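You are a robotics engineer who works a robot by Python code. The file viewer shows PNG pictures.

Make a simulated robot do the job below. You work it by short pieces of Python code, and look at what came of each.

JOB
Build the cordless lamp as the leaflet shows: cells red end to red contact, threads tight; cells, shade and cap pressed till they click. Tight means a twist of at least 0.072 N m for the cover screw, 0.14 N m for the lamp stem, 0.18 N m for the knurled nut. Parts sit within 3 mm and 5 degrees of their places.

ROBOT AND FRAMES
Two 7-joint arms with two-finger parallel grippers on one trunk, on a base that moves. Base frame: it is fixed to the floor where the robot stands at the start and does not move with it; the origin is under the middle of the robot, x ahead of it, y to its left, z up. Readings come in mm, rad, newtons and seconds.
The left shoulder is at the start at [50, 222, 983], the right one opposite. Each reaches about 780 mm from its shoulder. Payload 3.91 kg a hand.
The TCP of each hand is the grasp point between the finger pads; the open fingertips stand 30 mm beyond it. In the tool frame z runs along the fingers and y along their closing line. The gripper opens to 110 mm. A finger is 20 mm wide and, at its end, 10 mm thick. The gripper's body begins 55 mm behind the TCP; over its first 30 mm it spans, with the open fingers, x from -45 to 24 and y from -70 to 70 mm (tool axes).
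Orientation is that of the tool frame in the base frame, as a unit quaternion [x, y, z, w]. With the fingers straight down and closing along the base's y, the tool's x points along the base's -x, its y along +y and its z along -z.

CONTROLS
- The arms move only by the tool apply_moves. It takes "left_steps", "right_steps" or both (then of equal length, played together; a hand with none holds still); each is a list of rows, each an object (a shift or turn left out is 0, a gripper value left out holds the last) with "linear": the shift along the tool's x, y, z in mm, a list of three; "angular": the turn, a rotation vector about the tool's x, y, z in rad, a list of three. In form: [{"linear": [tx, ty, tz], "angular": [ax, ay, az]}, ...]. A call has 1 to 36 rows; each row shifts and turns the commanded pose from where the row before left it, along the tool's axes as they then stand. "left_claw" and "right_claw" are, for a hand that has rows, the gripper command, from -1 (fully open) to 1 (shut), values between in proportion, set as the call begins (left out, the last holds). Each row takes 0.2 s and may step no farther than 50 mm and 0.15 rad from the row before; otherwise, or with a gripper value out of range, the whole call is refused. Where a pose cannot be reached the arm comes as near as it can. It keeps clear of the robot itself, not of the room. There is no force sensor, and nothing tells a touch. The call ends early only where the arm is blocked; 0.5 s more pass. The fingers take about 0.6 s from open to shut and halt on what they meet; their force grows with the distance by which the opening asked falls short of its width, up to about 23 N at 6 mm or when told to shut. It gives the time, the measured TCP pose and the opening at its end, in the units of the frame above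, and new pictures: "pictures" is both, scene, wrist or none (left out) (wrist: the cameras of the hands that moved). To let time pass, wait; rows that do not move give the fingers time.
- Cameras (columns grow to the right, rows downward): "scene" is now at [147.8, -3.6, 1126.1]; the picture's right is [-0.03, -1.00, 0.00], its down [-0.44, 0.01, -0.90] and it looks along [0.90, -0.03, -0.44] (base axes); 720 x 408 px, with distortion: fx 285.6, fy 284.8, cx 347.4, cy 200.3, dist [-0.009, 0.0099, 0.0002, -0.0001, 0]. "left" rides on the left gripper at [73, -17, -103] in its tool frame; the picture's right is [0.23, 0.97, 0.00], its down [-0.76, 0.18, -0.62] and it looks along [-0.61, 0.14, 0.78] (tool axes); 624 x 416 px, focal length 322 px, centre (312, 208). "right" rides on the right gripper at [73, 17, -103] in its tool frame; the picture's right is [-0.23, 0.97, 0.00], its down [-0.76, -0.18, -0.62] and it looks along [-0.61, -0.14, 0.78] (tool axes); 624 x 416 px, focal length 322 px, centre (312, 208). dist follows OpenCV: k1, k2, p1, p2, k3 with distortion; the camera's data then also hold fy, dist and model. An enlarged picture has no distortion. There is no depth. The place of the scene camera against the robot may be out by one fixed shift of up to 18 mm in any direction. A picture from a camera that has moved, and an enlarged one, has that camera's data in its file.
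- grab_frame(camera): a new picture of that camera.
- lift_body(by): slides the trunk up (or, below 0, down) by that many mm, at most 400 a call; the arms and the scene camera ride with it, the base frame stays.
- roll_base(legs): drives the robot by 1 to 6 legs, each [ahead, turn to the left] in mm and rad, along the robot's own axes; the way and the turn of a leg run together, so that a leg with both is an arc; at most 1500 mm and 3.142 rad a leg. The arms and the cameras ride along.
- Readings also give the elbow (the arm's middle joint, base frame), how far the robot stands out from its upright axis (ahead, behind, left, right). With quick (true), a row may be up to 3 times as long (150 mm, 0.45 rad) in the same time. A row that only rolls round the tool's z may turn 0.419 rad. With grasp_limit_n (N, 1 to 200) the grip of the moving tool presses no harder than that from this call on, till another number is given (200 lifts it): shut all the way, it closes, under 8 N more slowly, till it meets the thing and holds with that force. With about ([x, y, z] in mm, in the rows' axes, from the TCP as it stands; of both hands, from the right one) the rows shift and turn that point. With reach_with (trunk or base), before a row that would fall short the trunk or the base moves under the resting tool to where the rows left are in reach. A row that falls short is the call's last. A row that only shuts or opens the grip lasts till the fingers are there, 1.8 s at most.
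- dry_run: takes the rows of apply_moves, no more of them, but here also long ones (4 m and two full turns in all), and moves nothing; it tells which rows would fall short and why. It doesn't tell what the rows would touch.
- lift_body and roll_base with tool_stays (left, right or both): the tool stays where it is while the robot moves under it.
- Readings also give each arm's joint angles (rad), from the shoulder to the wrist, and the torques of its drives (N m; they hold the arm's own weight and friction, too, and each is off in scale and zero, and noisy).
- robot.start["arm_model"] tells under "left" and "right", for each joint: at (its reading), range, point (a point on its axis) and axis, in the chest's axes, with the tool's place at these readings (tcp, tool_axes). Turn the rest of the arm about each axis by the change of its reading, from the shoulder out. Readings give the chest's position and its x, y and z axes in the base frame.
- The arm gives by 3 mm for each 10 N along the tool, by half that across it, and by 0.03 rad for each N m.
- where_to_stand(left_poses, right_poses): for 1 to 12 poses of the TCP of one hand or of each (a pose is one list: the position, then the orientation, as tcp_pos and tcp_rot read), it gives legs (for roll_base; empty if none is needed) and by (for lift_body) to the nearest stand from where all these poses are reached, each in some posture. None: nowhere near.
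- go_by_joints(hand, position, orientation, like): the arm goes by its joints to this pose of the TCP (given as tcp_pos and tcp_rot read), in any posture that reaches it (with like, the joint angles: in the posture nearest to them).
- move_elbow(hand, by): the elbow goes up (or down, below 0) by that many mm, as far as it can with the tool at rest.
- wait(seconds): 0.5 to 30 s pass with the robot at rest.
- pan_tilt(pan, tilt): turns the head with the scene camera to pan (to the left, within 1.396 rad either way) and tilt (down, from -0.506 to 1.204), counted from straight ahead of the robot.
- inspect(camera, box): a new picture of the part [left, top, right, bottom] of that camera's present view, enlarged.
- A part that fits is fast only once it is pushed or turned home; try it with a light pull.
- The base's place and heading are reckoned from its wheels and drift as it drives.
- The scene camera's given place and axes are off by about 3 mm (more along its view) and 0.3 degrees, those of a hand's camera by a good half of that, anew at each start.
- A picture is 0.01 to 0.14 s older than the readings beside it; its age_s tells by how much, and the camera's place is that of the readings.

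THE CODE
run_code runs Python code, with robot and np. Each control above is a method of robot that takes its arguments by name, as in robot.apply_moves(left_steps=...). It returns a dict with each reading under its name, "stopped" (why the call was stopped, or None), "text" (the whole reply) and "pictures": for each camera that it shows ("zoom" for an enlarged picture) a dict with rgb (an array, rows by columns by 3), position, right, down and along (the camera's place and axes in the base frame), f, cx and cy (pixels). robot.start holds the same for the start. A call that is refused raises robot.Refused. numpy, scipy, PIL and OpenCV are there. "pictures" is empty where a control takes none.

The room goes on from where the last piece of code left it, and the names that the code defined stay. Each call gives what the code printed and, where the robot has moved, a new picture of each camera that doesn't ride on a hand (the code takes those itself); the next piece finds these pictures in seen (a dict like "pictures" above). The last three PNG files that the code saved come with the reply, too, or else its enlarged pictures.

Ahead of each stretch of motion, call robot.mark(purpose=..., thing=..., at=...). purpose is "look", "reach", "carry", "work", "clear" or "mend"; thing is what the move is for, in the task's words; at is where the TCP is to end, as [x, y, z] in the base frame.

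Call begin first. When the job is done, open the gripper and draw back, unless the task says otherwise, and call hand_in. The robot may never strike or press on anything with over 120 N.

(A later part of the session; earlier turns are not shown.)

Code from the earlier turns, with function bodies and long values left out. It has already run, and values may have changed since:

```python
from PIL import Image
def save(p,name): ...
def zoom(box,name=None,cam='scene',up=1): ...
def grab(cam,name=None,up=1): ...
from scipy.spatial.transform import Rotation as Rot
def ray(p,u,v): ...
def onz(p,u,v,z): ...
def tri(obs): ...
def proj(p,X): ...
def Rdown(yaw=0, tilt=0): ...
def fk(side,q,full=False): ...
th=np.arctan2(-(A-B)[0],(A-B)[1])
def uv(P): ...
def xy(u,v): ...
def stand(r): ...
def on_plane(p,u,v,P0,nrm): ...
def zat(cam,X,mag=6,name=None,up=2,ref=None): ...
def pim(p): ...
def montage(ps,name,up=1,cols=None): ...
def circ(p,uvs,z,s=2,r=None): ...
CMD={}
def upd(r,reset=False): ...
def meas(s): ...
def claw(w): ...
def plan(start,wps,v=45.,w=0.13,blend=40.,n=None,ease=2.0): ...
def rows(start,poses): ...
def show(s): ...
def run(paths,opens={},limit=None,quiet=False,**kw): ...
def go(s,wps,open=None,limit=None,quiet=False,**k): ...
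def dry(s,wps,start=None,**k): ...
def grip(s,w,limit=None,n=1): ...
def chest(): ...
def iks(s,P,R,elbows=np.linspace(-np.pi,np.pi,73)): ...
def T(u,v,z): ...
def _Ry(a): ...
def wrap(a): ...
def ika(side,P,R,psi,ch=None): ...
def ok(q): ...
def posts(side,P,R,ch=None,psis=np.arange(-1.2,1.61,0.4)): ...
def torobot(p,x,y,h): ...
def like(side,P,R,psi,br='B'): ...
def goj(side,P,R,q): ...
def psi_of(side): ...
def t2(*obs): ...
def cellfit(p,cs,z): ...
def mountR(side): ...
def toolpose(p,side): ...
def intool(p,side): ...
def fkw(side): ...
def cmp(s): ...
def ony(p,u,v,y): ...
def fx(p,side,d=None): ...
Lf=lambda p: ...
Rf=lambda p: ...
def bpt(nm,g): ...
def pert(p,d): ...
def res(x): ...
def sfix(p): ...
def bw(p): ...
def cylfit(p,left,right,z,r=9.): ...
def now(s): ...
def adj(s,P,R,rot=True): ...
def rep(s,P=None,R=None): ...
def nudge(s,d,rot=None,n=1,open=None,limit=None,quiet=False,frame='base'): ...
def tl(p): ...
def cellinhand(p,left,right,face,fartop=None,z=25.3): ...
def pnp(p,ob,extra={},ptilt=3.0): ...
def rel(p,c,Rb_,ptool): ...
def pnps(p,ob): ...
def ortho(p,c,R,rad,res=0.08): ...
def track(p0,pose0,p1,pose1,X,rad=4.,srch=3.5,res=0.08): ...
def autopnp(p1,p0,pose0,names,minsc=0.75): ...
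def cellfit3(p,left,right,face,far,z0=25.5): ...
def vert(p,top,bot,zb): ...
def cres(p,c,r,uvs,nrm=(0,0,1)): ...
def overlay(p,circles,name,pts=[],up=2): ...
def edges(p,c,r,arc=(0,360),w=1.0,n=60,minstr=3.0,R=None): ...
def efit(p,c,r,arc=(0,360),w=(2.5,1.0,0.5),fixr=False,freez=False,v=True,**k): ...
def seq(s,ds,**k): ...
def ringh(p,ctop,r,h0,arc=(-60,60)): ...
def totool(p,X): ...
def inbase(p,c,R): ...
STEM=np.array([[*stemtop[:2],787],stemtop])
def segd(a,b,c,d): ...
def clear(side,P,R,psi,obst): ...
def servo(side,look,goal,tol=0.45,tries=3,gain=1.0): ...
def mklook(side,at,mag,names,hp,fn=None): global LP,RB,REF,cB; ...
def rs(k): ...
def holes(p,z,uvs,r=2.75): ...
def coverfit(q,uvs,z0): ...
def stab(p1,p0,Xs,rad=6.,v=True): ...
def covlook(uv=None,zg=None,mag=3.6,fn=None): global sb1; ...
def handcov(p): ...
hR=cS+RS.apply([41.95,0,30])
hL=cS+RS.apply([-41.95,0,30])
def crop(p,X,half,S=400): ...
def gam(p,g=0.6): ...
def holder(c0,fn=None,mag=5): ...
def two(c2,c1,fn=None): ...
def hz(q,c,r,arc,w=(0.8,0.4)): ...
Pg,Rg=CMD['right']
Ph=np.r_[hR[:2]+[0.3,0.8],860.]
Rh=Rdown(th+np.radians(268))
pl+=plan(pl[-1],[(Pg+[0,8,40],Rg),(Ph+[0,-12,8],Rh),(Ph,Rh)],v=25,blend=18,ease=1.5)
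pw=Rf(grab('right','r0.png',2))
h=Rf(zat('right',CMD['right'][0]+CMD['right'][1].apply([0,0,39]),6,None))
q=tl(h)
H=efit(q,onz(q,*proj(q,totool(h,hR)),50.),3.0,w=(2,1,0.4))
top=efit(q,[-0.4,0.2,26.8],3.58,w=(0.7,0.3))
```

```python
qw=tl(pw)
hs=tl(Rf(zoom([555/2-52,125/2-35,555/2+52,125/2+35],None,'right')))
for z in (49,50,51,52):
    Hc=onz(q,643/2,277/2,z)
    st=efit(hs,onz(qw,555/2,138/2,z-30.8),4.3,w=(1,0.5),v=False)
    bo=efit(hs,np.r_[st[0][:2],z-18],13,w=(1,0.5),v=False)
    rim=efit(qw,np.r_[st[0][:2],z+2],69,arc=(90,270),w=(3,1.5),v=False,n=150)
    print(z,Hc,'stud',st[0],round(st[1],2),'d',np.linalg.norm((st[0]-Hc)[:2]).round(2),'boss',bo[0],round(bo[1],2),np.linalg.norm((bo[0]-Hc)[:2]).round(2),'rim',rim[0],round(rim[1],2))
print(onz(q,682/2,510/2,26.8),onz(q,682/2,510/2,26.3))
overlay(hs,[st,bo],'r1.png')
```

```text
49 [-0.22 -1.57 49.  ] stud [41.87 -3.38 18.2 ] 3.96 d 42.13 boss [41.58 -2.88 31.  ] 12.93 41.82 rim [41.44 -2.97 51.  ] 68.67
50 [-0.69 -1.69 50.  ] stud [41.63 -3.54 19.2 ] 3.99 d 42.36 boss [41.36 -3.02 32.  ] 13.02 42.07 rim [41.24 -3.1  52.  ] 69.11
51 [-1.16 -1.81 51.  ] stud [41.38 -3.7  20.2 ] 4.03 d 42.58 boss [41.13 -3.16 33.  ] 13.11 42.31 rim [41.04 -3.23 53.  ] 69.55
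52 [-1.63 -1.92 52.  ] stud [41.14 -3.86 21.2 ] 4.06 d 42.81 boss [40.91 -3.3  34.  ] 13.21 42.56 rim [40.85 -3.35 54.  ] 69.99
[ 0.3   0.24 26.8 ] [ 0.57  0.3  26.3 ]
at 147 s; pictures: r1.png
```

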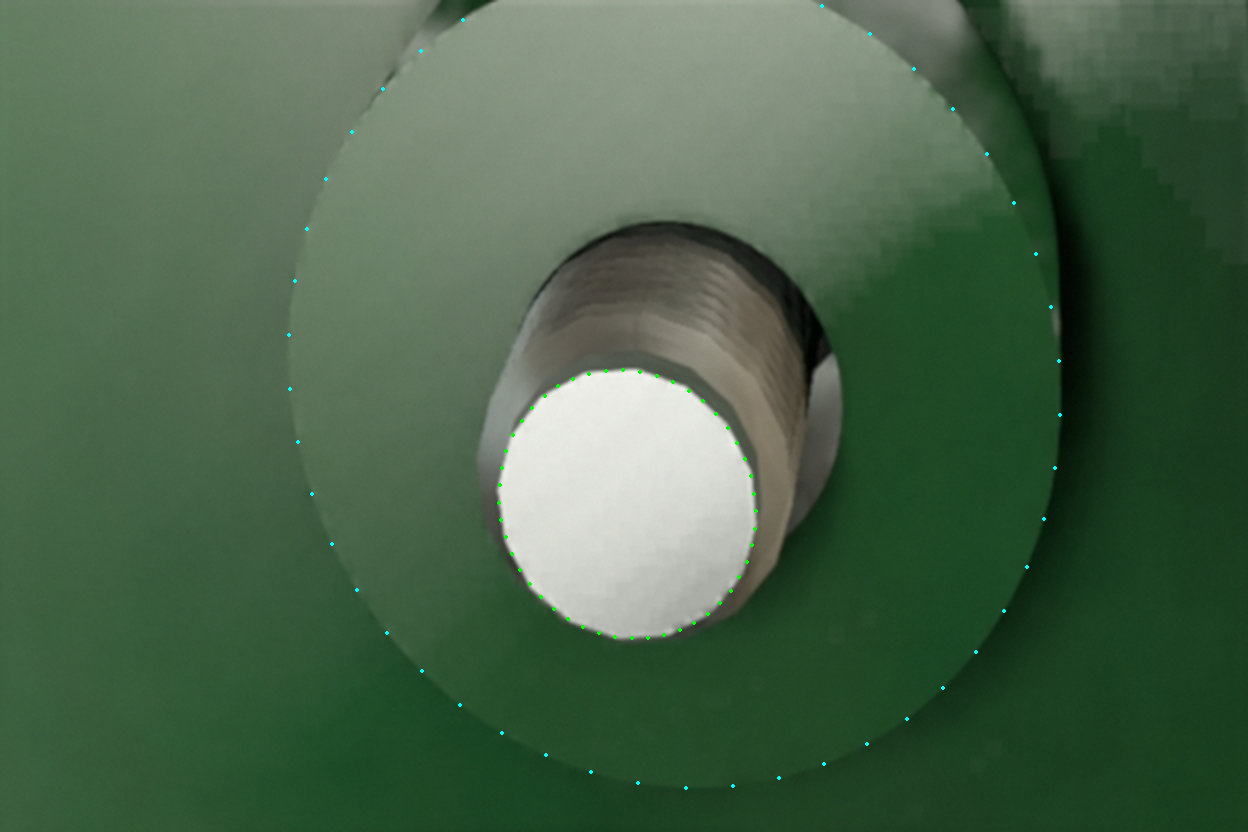

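```python
nudge('right',[-0.75,-2.1,9.4],n=3,frame='tool')
def slook(fn='r1.png',zc=36,g=0.6,mag=6,side='right'):
    h=fx(zat(side,CMD[side][0]+CMD[side][1].apply([0,0,zc]),mag,None),side);q=tl(h)
    if fn: Image.fromarray((255*(np.asarray(pim(q).resize((1248,832),Image.LANCZOS))/255.)**g).astype(np.uint8)).save(fn)
    return q
def covdepth(z0,c0=(41.5,-1)):
    pw=tl(Rf(grab('right')));u,v=proj(pw,[*c0,z0-22]);v=max(v,36)
    hs=tl(Rf(zoom([u-52,v-35,u+52,v+35],None,'right')))
    st=efit(hs,[*c0,z0-30.8],4.0,w=(1.5,0.8,0.4),v=False)
    bo=efit(hs,np.r_[st[0][:2],z0-18],13,w=(1.2,0.5),v=False)
    rim=efit(pw,np.r_[bo[0][:2],z0+2],69,arc=(90,270),w=(3,1.5),v=False,n=150)
    o=pw['position']
    print('stud',st[0],round(st[1],2),'boss',bo[0],round(bo[1],2),'rim',rim[0],round(rim[1],2),'z by boss',round(o[2]+(z0-18-o[2])*13/bo[1]+18,2),'z by rim',round(o[2]+(z0+2-o[2])*69/rim[1]-2,2))
    return st,bo,rim
q=slook();covdepth(40.3,(42.2,-1.3))
```

```text
right tcp [669.  -56.5 849.8] err [ 1.71 -1.03 -0.8 ] rot err(mrad) [ 2.79 -0.43  0.55] open 7.7 q [ 1.53  0.53 -2.17  2.03  1.24 -1.04 -2.79] tau [10.29  0.29  5.74  1.56 -0.16  0.1  -0.02] elbow [ 658.8 -301.9 1190.1]
stud [42.5  -1.48  9.5 ] 4.01 boss [42.24 -0.93 22.3 ] 13.09 rim [42.1  -1.03 42.3 ] 69.42 z by boss 39.44 z by rim 39.4
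at 148 s; pictures: scene, r1.png
```

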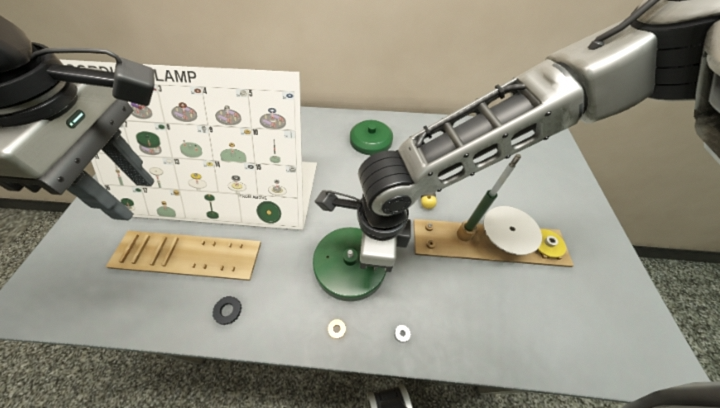

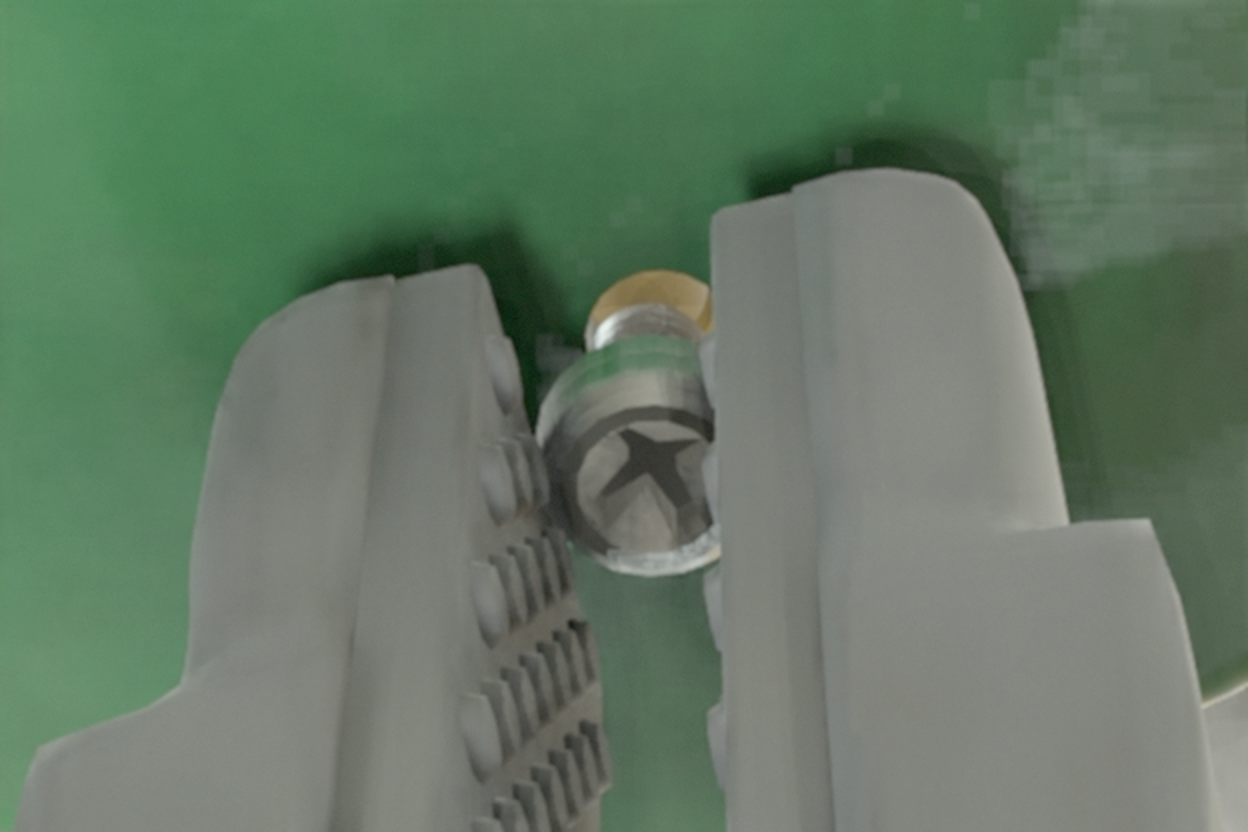

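```python
print(onz(q,658/2,337/2,39.4))
Rr=CMD['right'][1]
seq('right',[Rr.apply([0.45,0,0.8]),Rr.apply([0.45,0,2.8]),Rr.apply([0.45,0,4.8])])
q=slook();o=covdepth(34.6,(42.2,-1.3))
```

```text
[ 0.43  0.44 39.4 ]
right tcp [668.1 -56.3 844.8] err [ 0.67 -1.26 -1.  ] rot err(mrad) [ 2.36 -3.23  3.34] open 7.7 q [ 1.52  0.53 -2.17  2.02  1.23 -1.03 -2.79] tau [10.59  0.58  5.38  1.96 -0.09  0.11 -0.03] elbow [ 658.9 -301.6 1189.8]
stud [42.41 -1.23  3.8 ] 3.96 boss [42.13 -0.74 16.6 ] 12.94 rim [41.95 -0.89 36.6 ] 68.75 z by boss 35.19 z by rim 35.12
at 149 s; pictures: scene, r1.png
```

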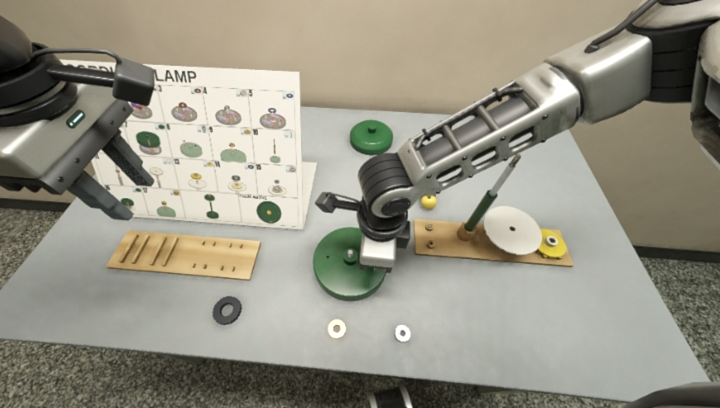

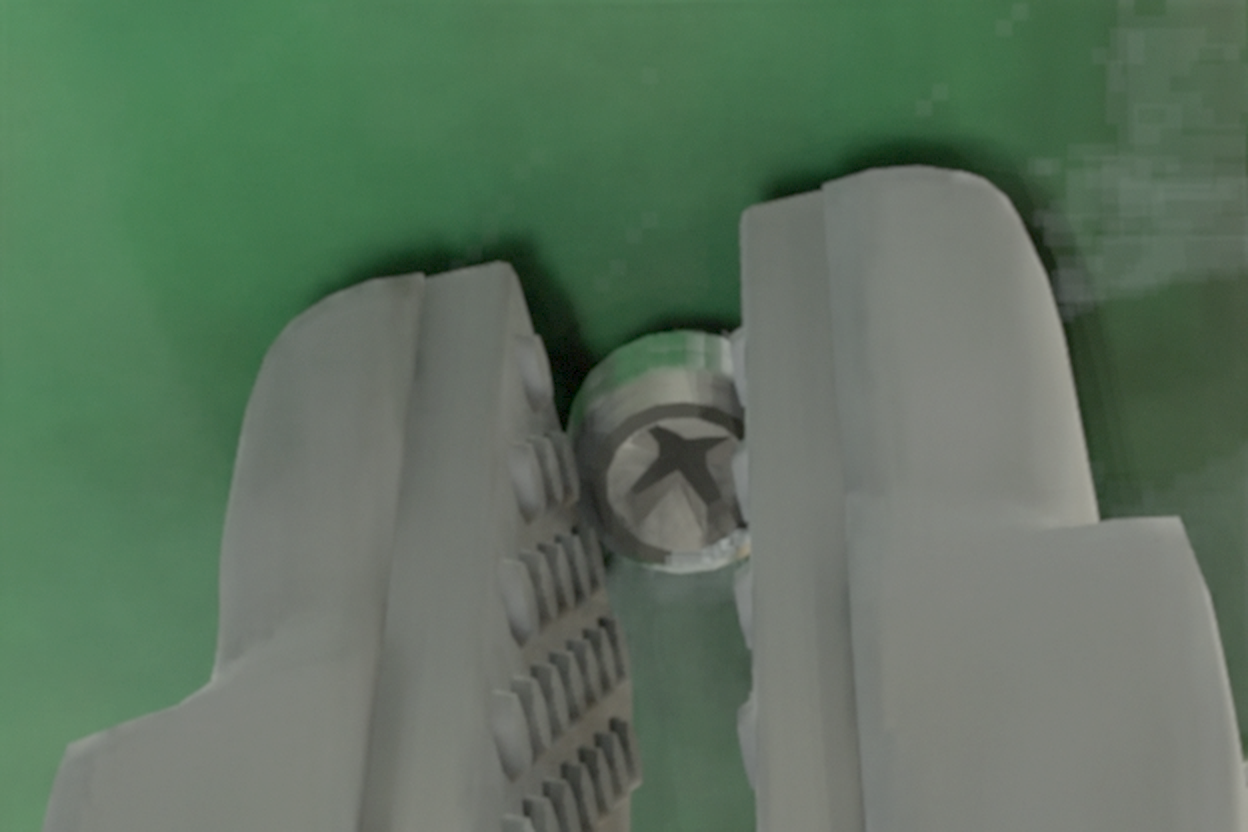

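```python
def roll(side,ang,pre=[],post=[],open=None,limit=None,step=0.41,quiet=False):
    """pre/post: tool-frame shifts (one row each); ang>0 clockwise from above"""
    P,R=CMD[side];rs=[]
    for d in pre: rs.append({'linear':[float(x) for x in d]});P=P+R.apply(d)
    if ang:
        n=int(np.ceil(abs(ang)/step+0.8));w=np.ones(n)
        if n>2: w[0]=w[-1]=0.6
        for a in w/w.sum()*ang: rs.append({'angular':[0,0,float(a)]})
        R=R*Rot.from_rotvec([0,0,ang])
    for d in post: rs.append({'linear':[float(x) for x in d]});P=P+R.apply(d)
    a={side+'_steps':rs}
    if open is not None: a[side+'_claw']=claw(open)
    if limit is not None: a['grasp_limit_n']=limit
    r=robot.apply_moves(**a);CMD[side]=(P,R);upd(r)
    if r['stopped']: print('STOPPED',r['stopped'])
    if not quiet: show(side)
    return r
sA=sfix(zat('scene',bw([0,0,30]),3.5,None))
robot.mark(purpose='work',thing='cover screw',at=[float(hR[0]),float(hR[1]),842.])
r=roll('right',5.55,pre=[[0,0,1.7]])
q=slook()
pw=Rf(grab('right','r0.png',2))
s1=sfix(zat('scene',bw([0,0,30]),3.5,'s1.png'))
```

```text
right tcp [668.4 -55.7 846. ] err [ 0.97 -0.66  1.9 ] rot err(mrad) [-7.7  -4.56 -1.29] open 7.7 q [ 0.83  0.64 -1.38  2.01  0.92 -1.58  2.48] tau [6.82 0.34 4.77 3.68 0.31 0.36 0.02] elbow [ 582.4 -329.7 1046. ]
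at 153 s; pictures: scene, r1.png, r0.png, s1.png
```

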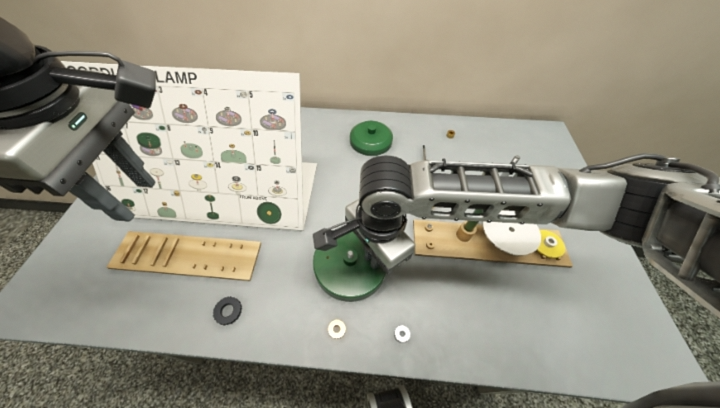

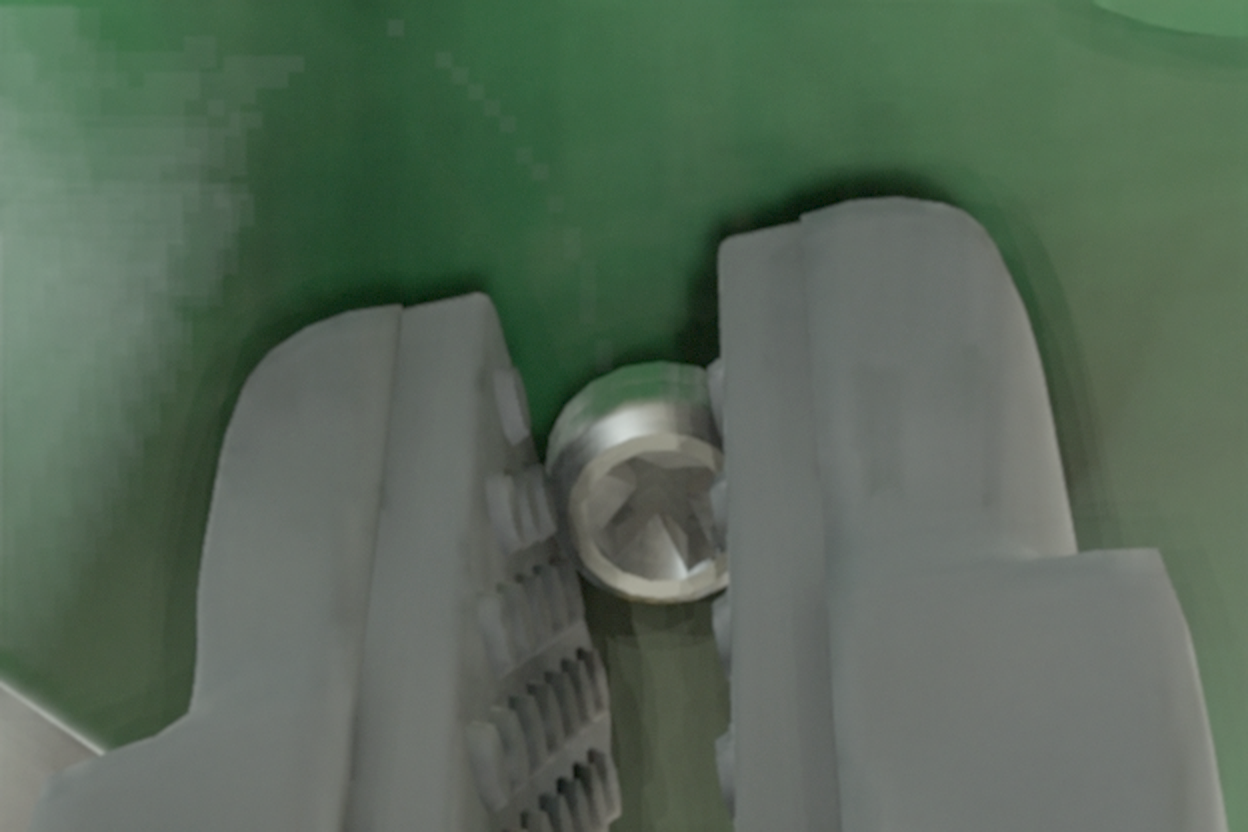

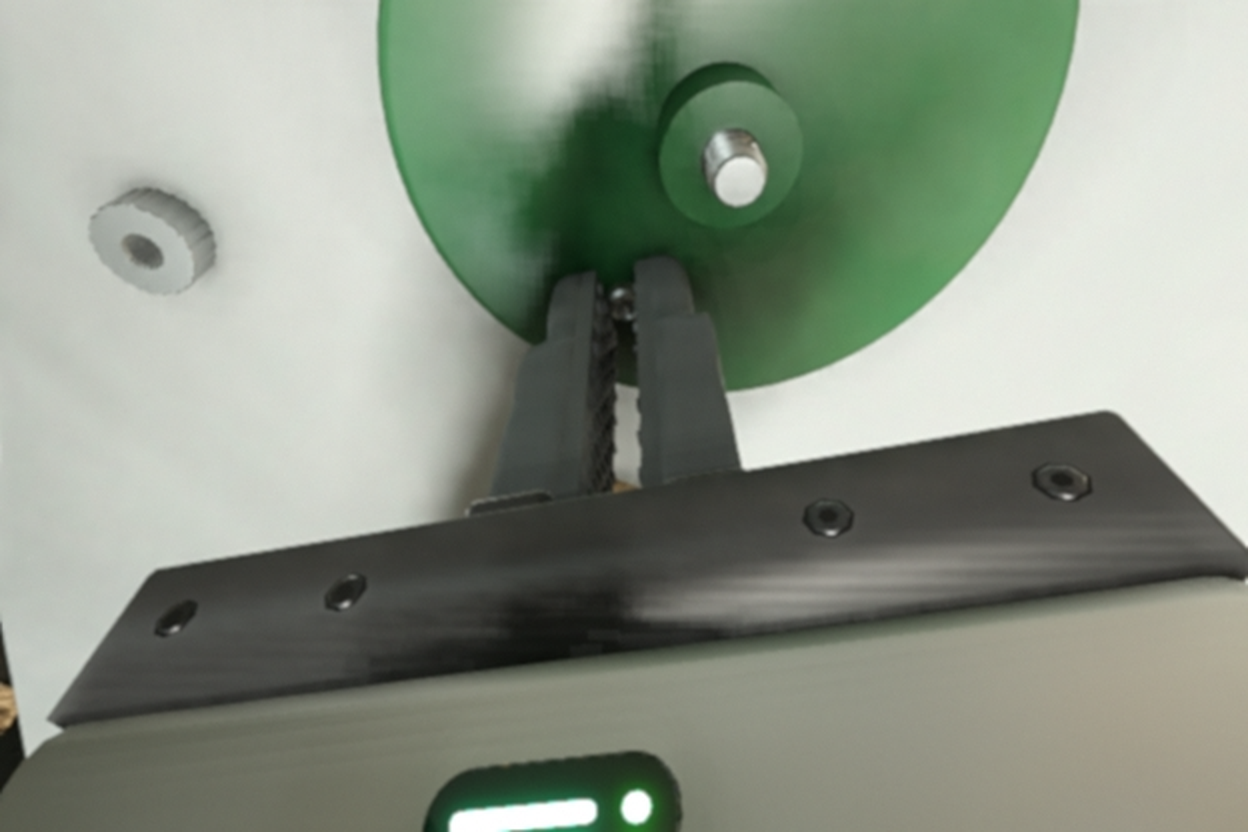

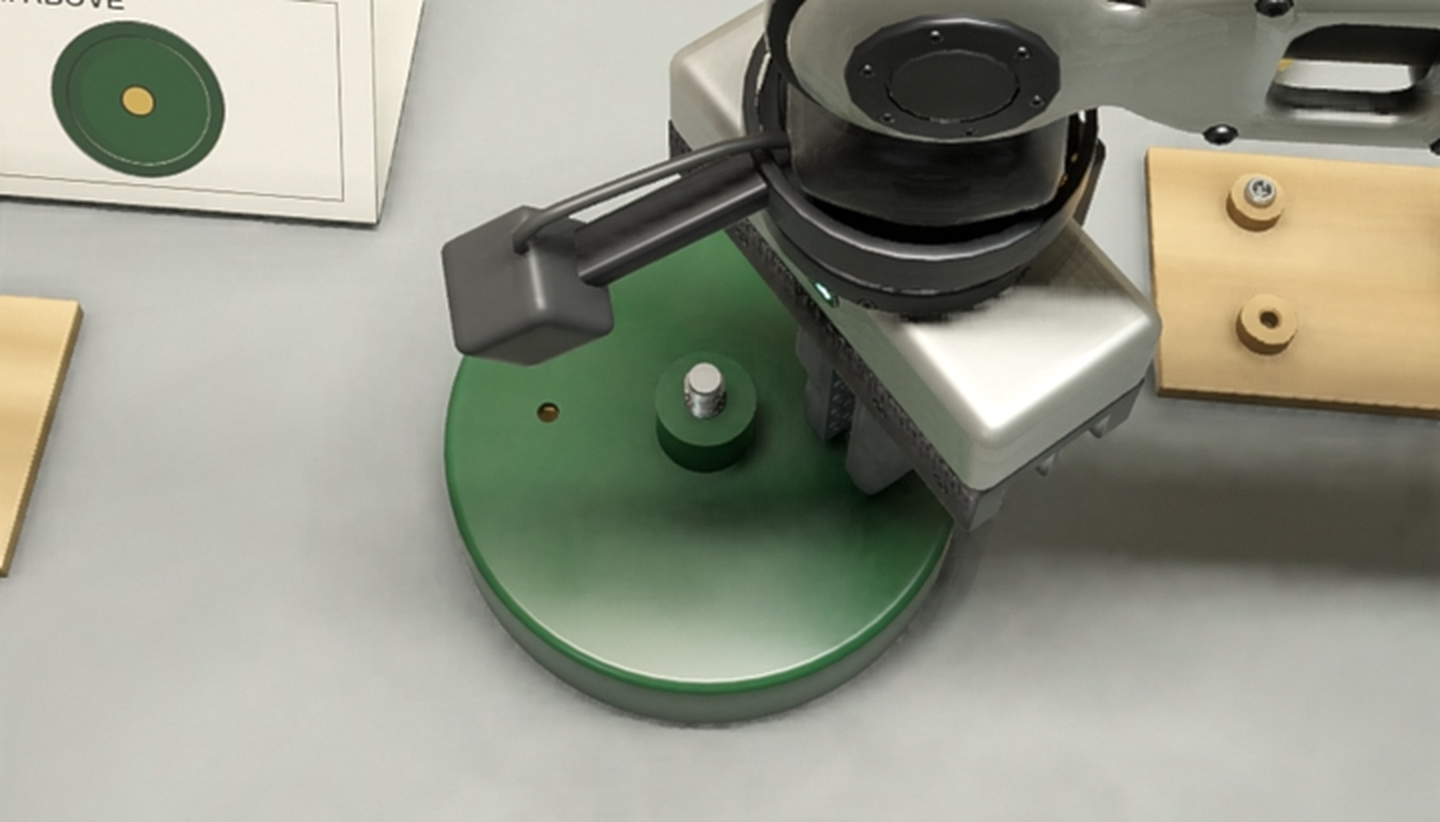

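```python
def covd(z0,fn=None,v=True,side='right'):
    pw0=fx(grab(side),side);pw=tl(pw0);c0=totool(pw0,np.r_[LC[:2],811])[:2]
    rim=efit(pw,np.r_[c0,z0+2],69,arc=(60,300),w=(5,3,1.5),v=False,n=200);o=pw['position']
    zr=o[2]+(z0+2-o[2])*69/rim[1]-2
    hs=tl(fx(zat(side,pw0['tool'][0]+pw0['tool'][1].apply([*rim[0][:2],z0-22]),5,None),side))
    st=efit(hs,[*rim[0][:2],z0-30.8],4.0,w=(1.5,0.8,0.4),v=False)
    bo=efit(hs,np.r_[rim[0][:2],z0-18],13,w=(1.2,0.5),v=False)
    zb=o[2]+(z0-18-o[2])*13/bo[1]+18
    if v: print('stud',st[0],round(st[1],2),'boss',bo[0],round(bo[1],2),'rim',rim[0],round(rim[1],2),'z by boss',round(zb,2),'z by rim',round(zr,2))
    if fn: overlay(pw,[rim,st,bo],fn)
    return zr,zb,rim,st,bo
LC=np.array([680.5,-15.6])
o=covd(34.5,'r0.png')
print(onz(q,657/2,517/2,26.8),psi_of('right'))
```

```text
stud [31.85 27.35  3.7 ] 4.0 boss [31.59 27.47 16.5 ] 13.02 rim [32.11 27.54 36.5 ] 69.27 z by boss 34.27 z by rim 33.94
[ 0.46  0.03 26.8 ] (np.float64(-0.38), np.float64(0.4))
at 153 s; pictures: r0.png
```

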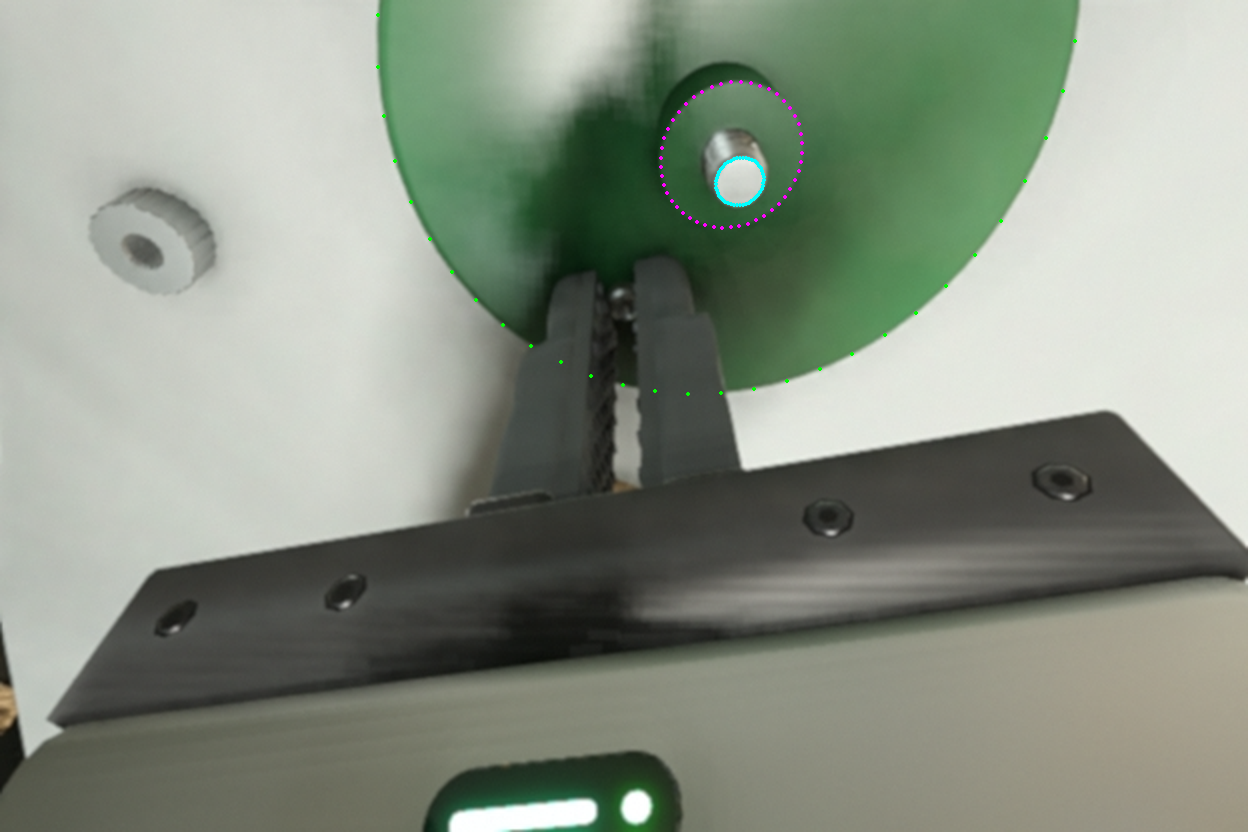

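```python
P,R=CMD['right']
print([ (psi,clear('right',P,R,psi,STEM)['fore'],clear('right',P,R,psi,STEM)['elbow']) for psi in (-1,-0.7,-0.4,-0.1,0.2,0.5)])
r=roll('right',-5.55,pre=[[0,0,0]],open=16)
q=slook();o=covd(33.5);print(psi_of('right'))
```

```text
[(-1, 106, 139), (-0.7, 76, 103), (-0.4, 50, 74), (-0.1, 45, 70), (0.2, 66, 93), (0.5, 97, 133)]
right tcp [667.6 -54.8 844.2] err [0.17 0.24 0.1 ] rot err(mrad) [ 2.8  -0.43  3.34] open 15.6 q [ 1.54  0.52 -2.19  2.01  1.23 -1.02 -2.78] tau [ 9.86  0.73  5.13  1.32 -0.19 -0.04 -0.06] elbow [ 664.1 -298.2 1188.5]
stud [41.91 -1.16  2.7 ] 3.99 boss [41.67 -0.66 15.5 ] 13.01 rim [41.68 -0.76 35.5 ] 69.13 z by boss 33.45 z by rim 33.24
(np.float64(0.36), np.float64(2.1))
at 157 s; pictures: scene, r1.png
```

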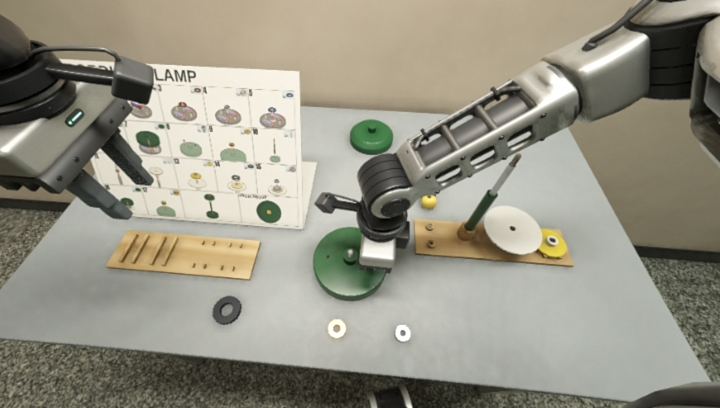

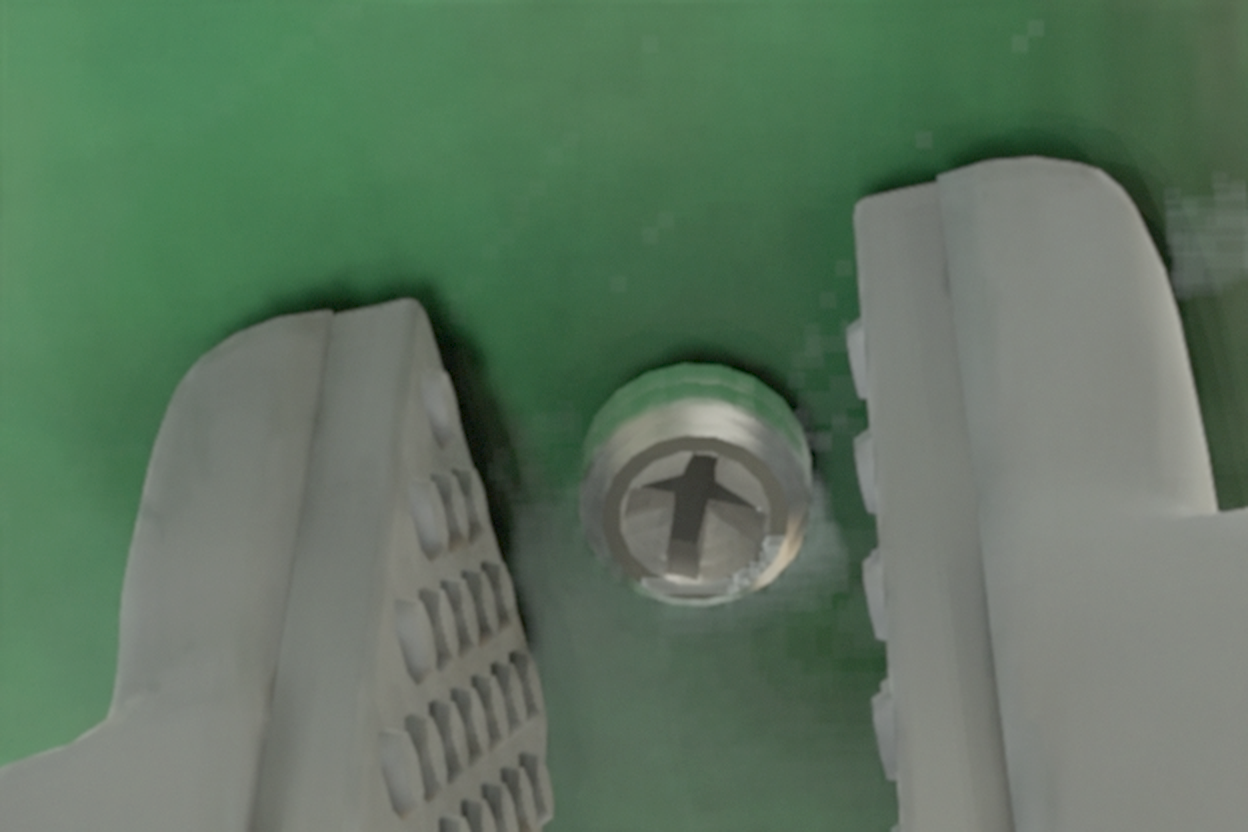

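```python
def head(zc,zh,fn='r1.png'):
    """zc: guess of cover top in the tool frame, zh: guess of head top"""
    zr,zb,rim,st,bo=covd(zc,v=False);z=(zr+zb)/2
    zr,zb,rim,st,bo=covd(z,v=False)
    q=slook(None)
    t=efit(q,[0,0.2,zh],3.58,w=(1.3,0.6,0.3),fixr=True,v=False)
    s=efit(q,t[0]+[0,0,1.3],4.5,arc=[(70,110),(250,290)],w=(0.5,0.3),fixr=True,v=False)
    U=proj(q,t[0]);zs=np.linspace(zh-5,zh+5,201);X=[onz(q,*U,a) for a in zs]
    d=np.array([np.linalg.norm((x-st[0])[:2]) for x in X]);i=np.argmin(abs(d-41.95))
    print('cover z',round(z,2),'head top',X[i],'stands',round(z-zs[i],2),'at guess',t[0])
    if fn: overlay(q,[t],fn)
    return z,X[i]
z,X=head(33.3,26.3)
```

```text
cover z 33.32 head top [ 0.03  0.21 26.  ] stands 7.32 at guess [-0.12  0.19 26.3 ]
at 157 s; pictures: r1.png
```

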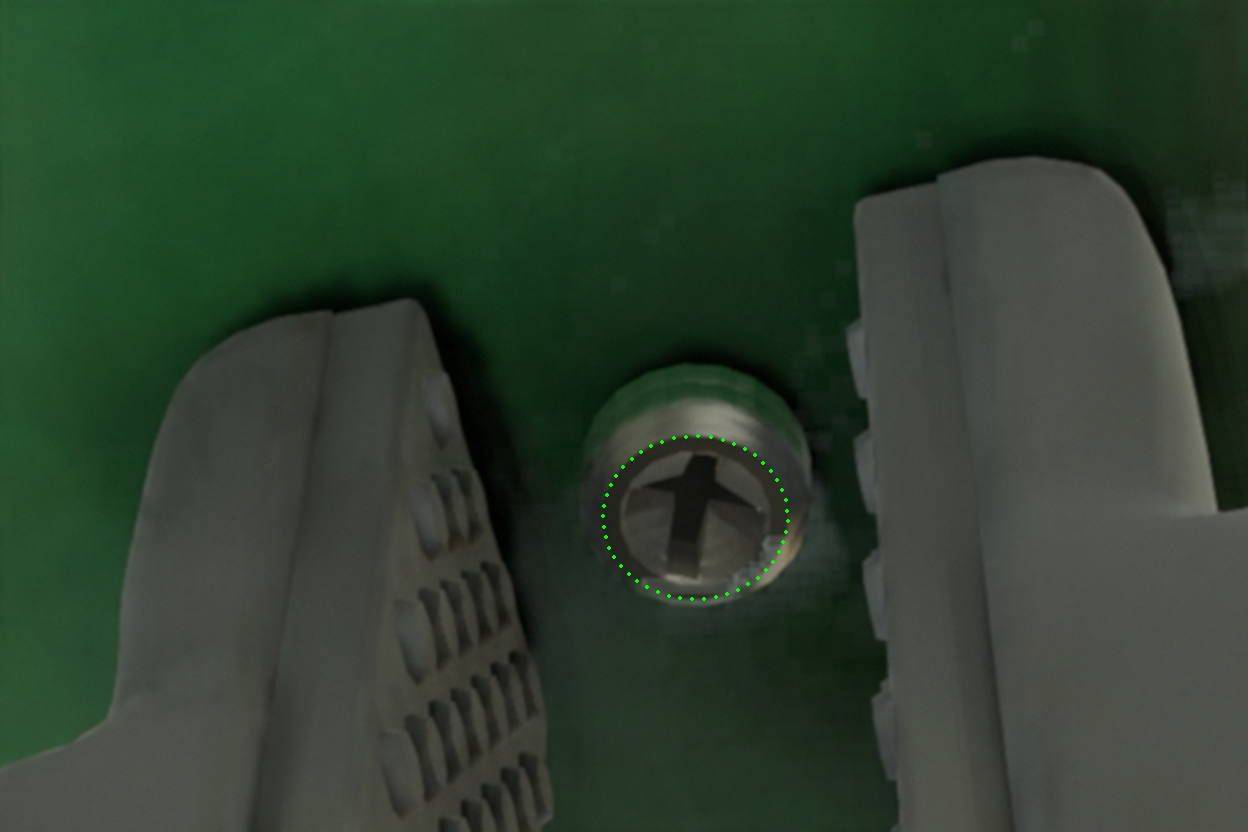

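```python
def cycle(dz=0.6,ang=5.55,dxy=(0,0),back=True,zc=33,zh=26.3):
    roll('right',ang,pre=[[0,0,0],[dxy[0],dxy[1],dz]],open=0,limit=200)
    qa=slook(None);Image.fromarray((255*(np.asarray(pim(qa).resize((1248,832),Image.LANCZOS))/255.)**0.6).astype(np.uint8)).save('r0.png')
    if back:
        roll('right',-ang,pre=[[0,0,0]],open=16)
        return head(zc,zh)
z,X=cycle(0.6,zc=32.7)
```

```text
right tcp [667.1 -56.  842.1] err [-0.33 -0.96 -1.4 ] rot err(mrad) [-4.93 -3.96 -5.74] open 8.2 q [ 0.83  0.65 -1.38  2.01  0.92 -1.57  2.48] tau [ 8.54  0.13  5.71  4.27 -0.19  0.55 -0.03] elbow [ 582.7 -332.9 1047.1]
right tcp [667.4 -56.1 841.7] err [-0.03 -1.06 -1.8 ] rot err(mrad) [-3.23 -2.36  6.14] open 16.1 q [ 1.53  0.51 -2.19  2.01  1.23 -1.02 -2.78] tau [10.41  0.61  5.57  1.71 -0.12  0.08 -0.02] elbow [ 663.7 -295.8 1190.1]
cover z 31.79 head top [ 0.18  0.29 25.05] stands 6.74 at guess [-0.51  0.13 26.3 ]
at 165 s; pictures: scene, r0.png, r1.png
```

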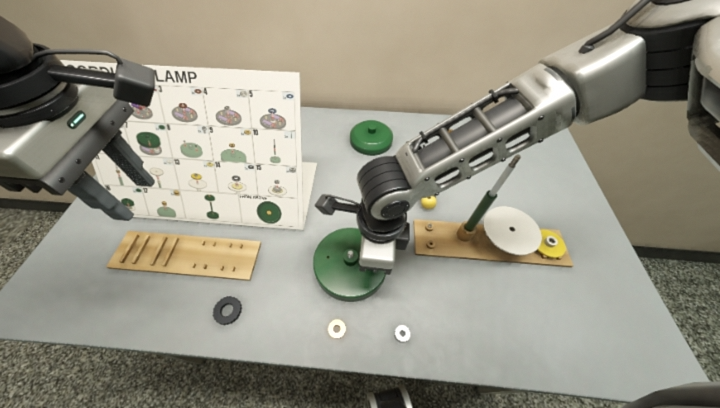

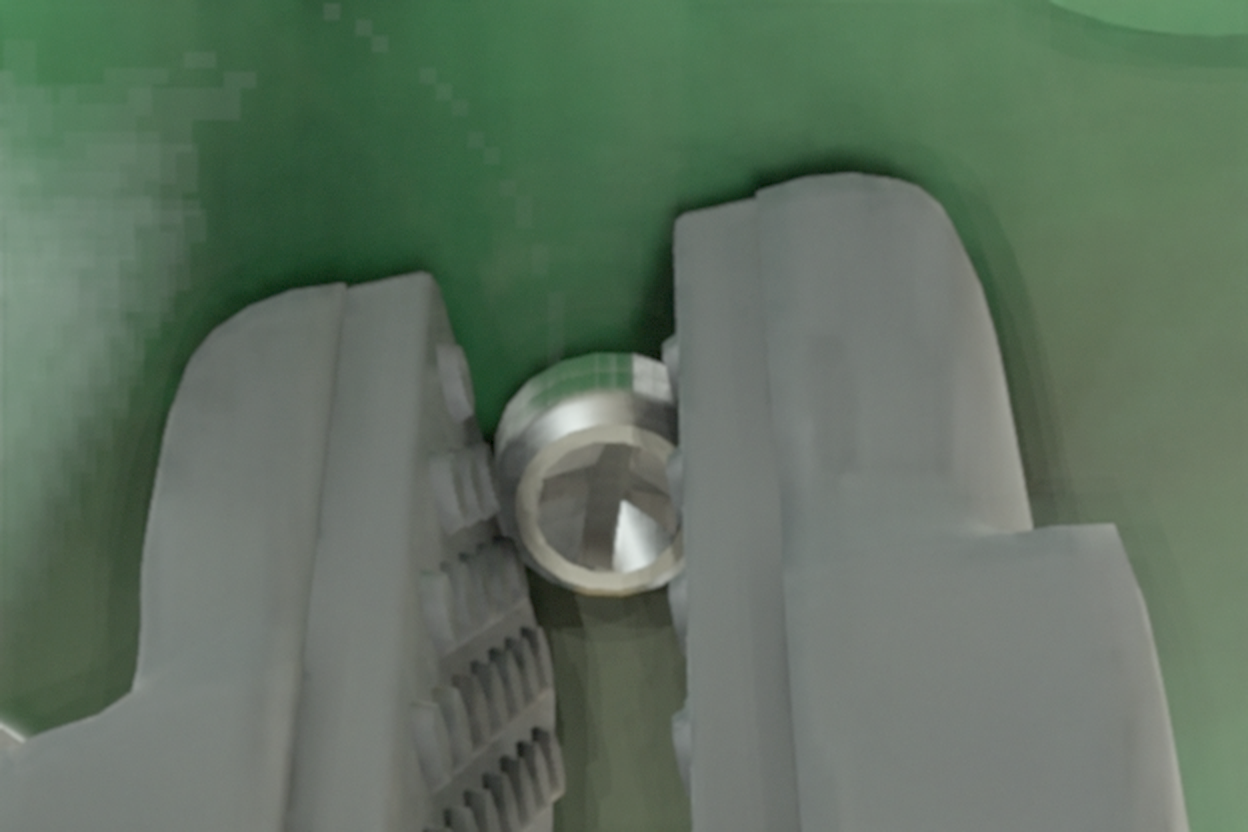

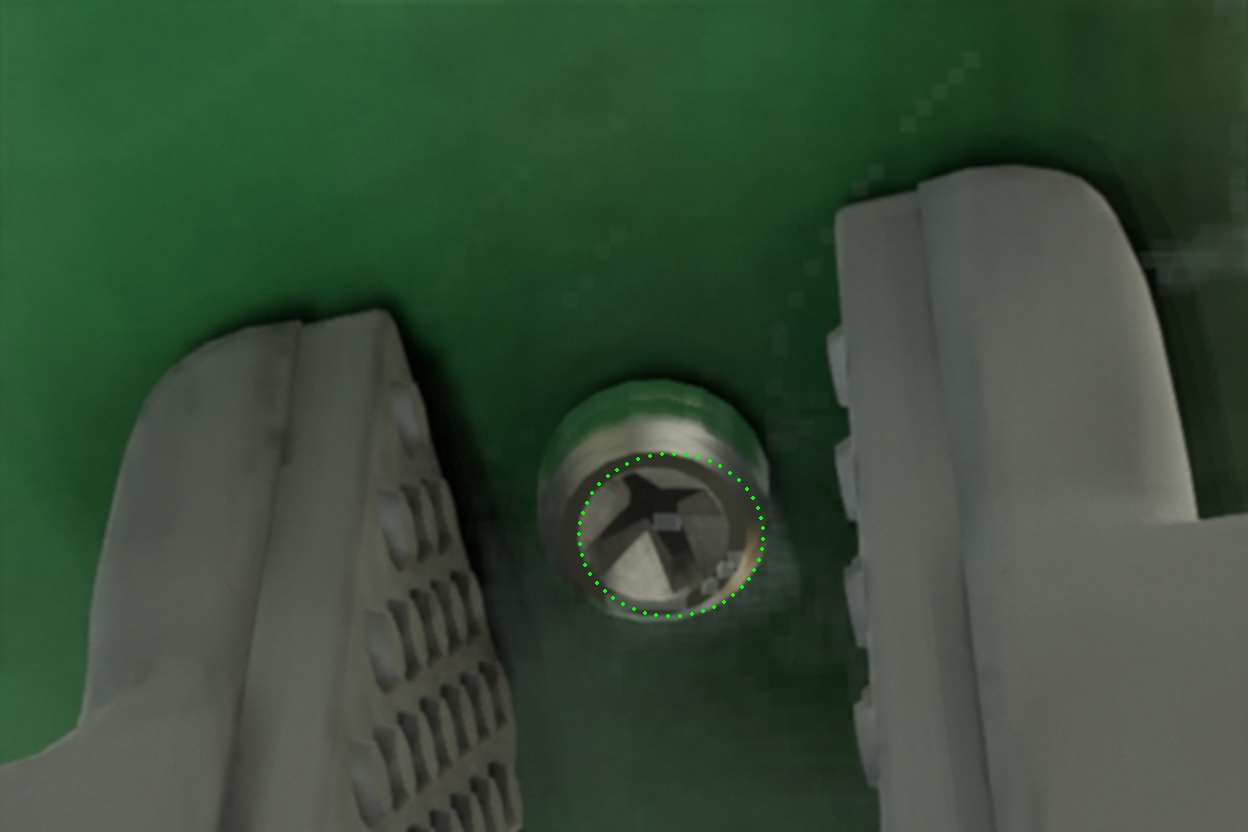

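```python
z,X=cycle(0.0,dxy=(0.1,-0.3),zc=32,zh=25.8)
z,X=cycle(float(np.clip(z-31.8,-0.5,0.6)),zc=31.8,zh=26.3)
s1=sfix(zat('scene',bw([0,0,30]),3.5,'s1.png'))
```

```text
right tcp [668.5 -55.8 842.1] err [ 1.33 -0.95 -1.4 ] rot err(mrad) [ 2.28 -3.85 -5.74] open 8.0 q [ 0.82  0.64 -1.37  2.01  0.92 -1.57  2.48] tau [ 9.12  1.21  6.61  4.08 -0.09  0.04  0.02] elbow [ 582.9 -329.9 1043.5]
right tcp [668.3 -55.7 842.4] err [ 1.13 -0.85 -1.1 ] rot err(mrad) [ 1.18 -1.61  0.55] open 16.0 q [ 1.51  0.52 -2.18  2.01  1.22 -1.03 -2.78] tau [10.6   0.19  6.12  1.49  0.01 -0.04 -0.11] elbow [ 661.3 -299.9 1186.4]
cover z 32.3 head top [-0.09  0.38 26.35] stands 5.95 at guess [ 0.22  0.45 25.8 ]
right tcp [668.  -56.1 842.3] err [ 0.83 -1.25 -0.7 ] rot err(mrad) [-1.08 -1.68 -0.21] open 7.6 q [ 0.83  0.65 -1.38  2.01  0.92 -1.56  2.48] tau [ 7.69  1.45  5.14  2.55 -0.19  0.21 -0.03] elbow [ 584.2 -334.4 1046.4]
right tcp [667.4 -57.6 842.2] err [ 0.23 -2.75 -0.8 ] rot err(mrad) [-2.05 -3.98  6.14] open 15.5 q [ 1.52  0.51 -2.19  2.01  1.22 -1.02 -2.78] tau [10.27  0.99  5.66  1.77 -0.18 -0.02 -0.1 ] elbow [ 665.2 -299.1 1186.2]
cover z 31.23 head top [ 0.14  0.1  26.75] stands 4.48 at guess [ 0.39  0.16 26.3 ]
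at 181 s; pictures: scene, r0.png, r1.png, s1.png
```

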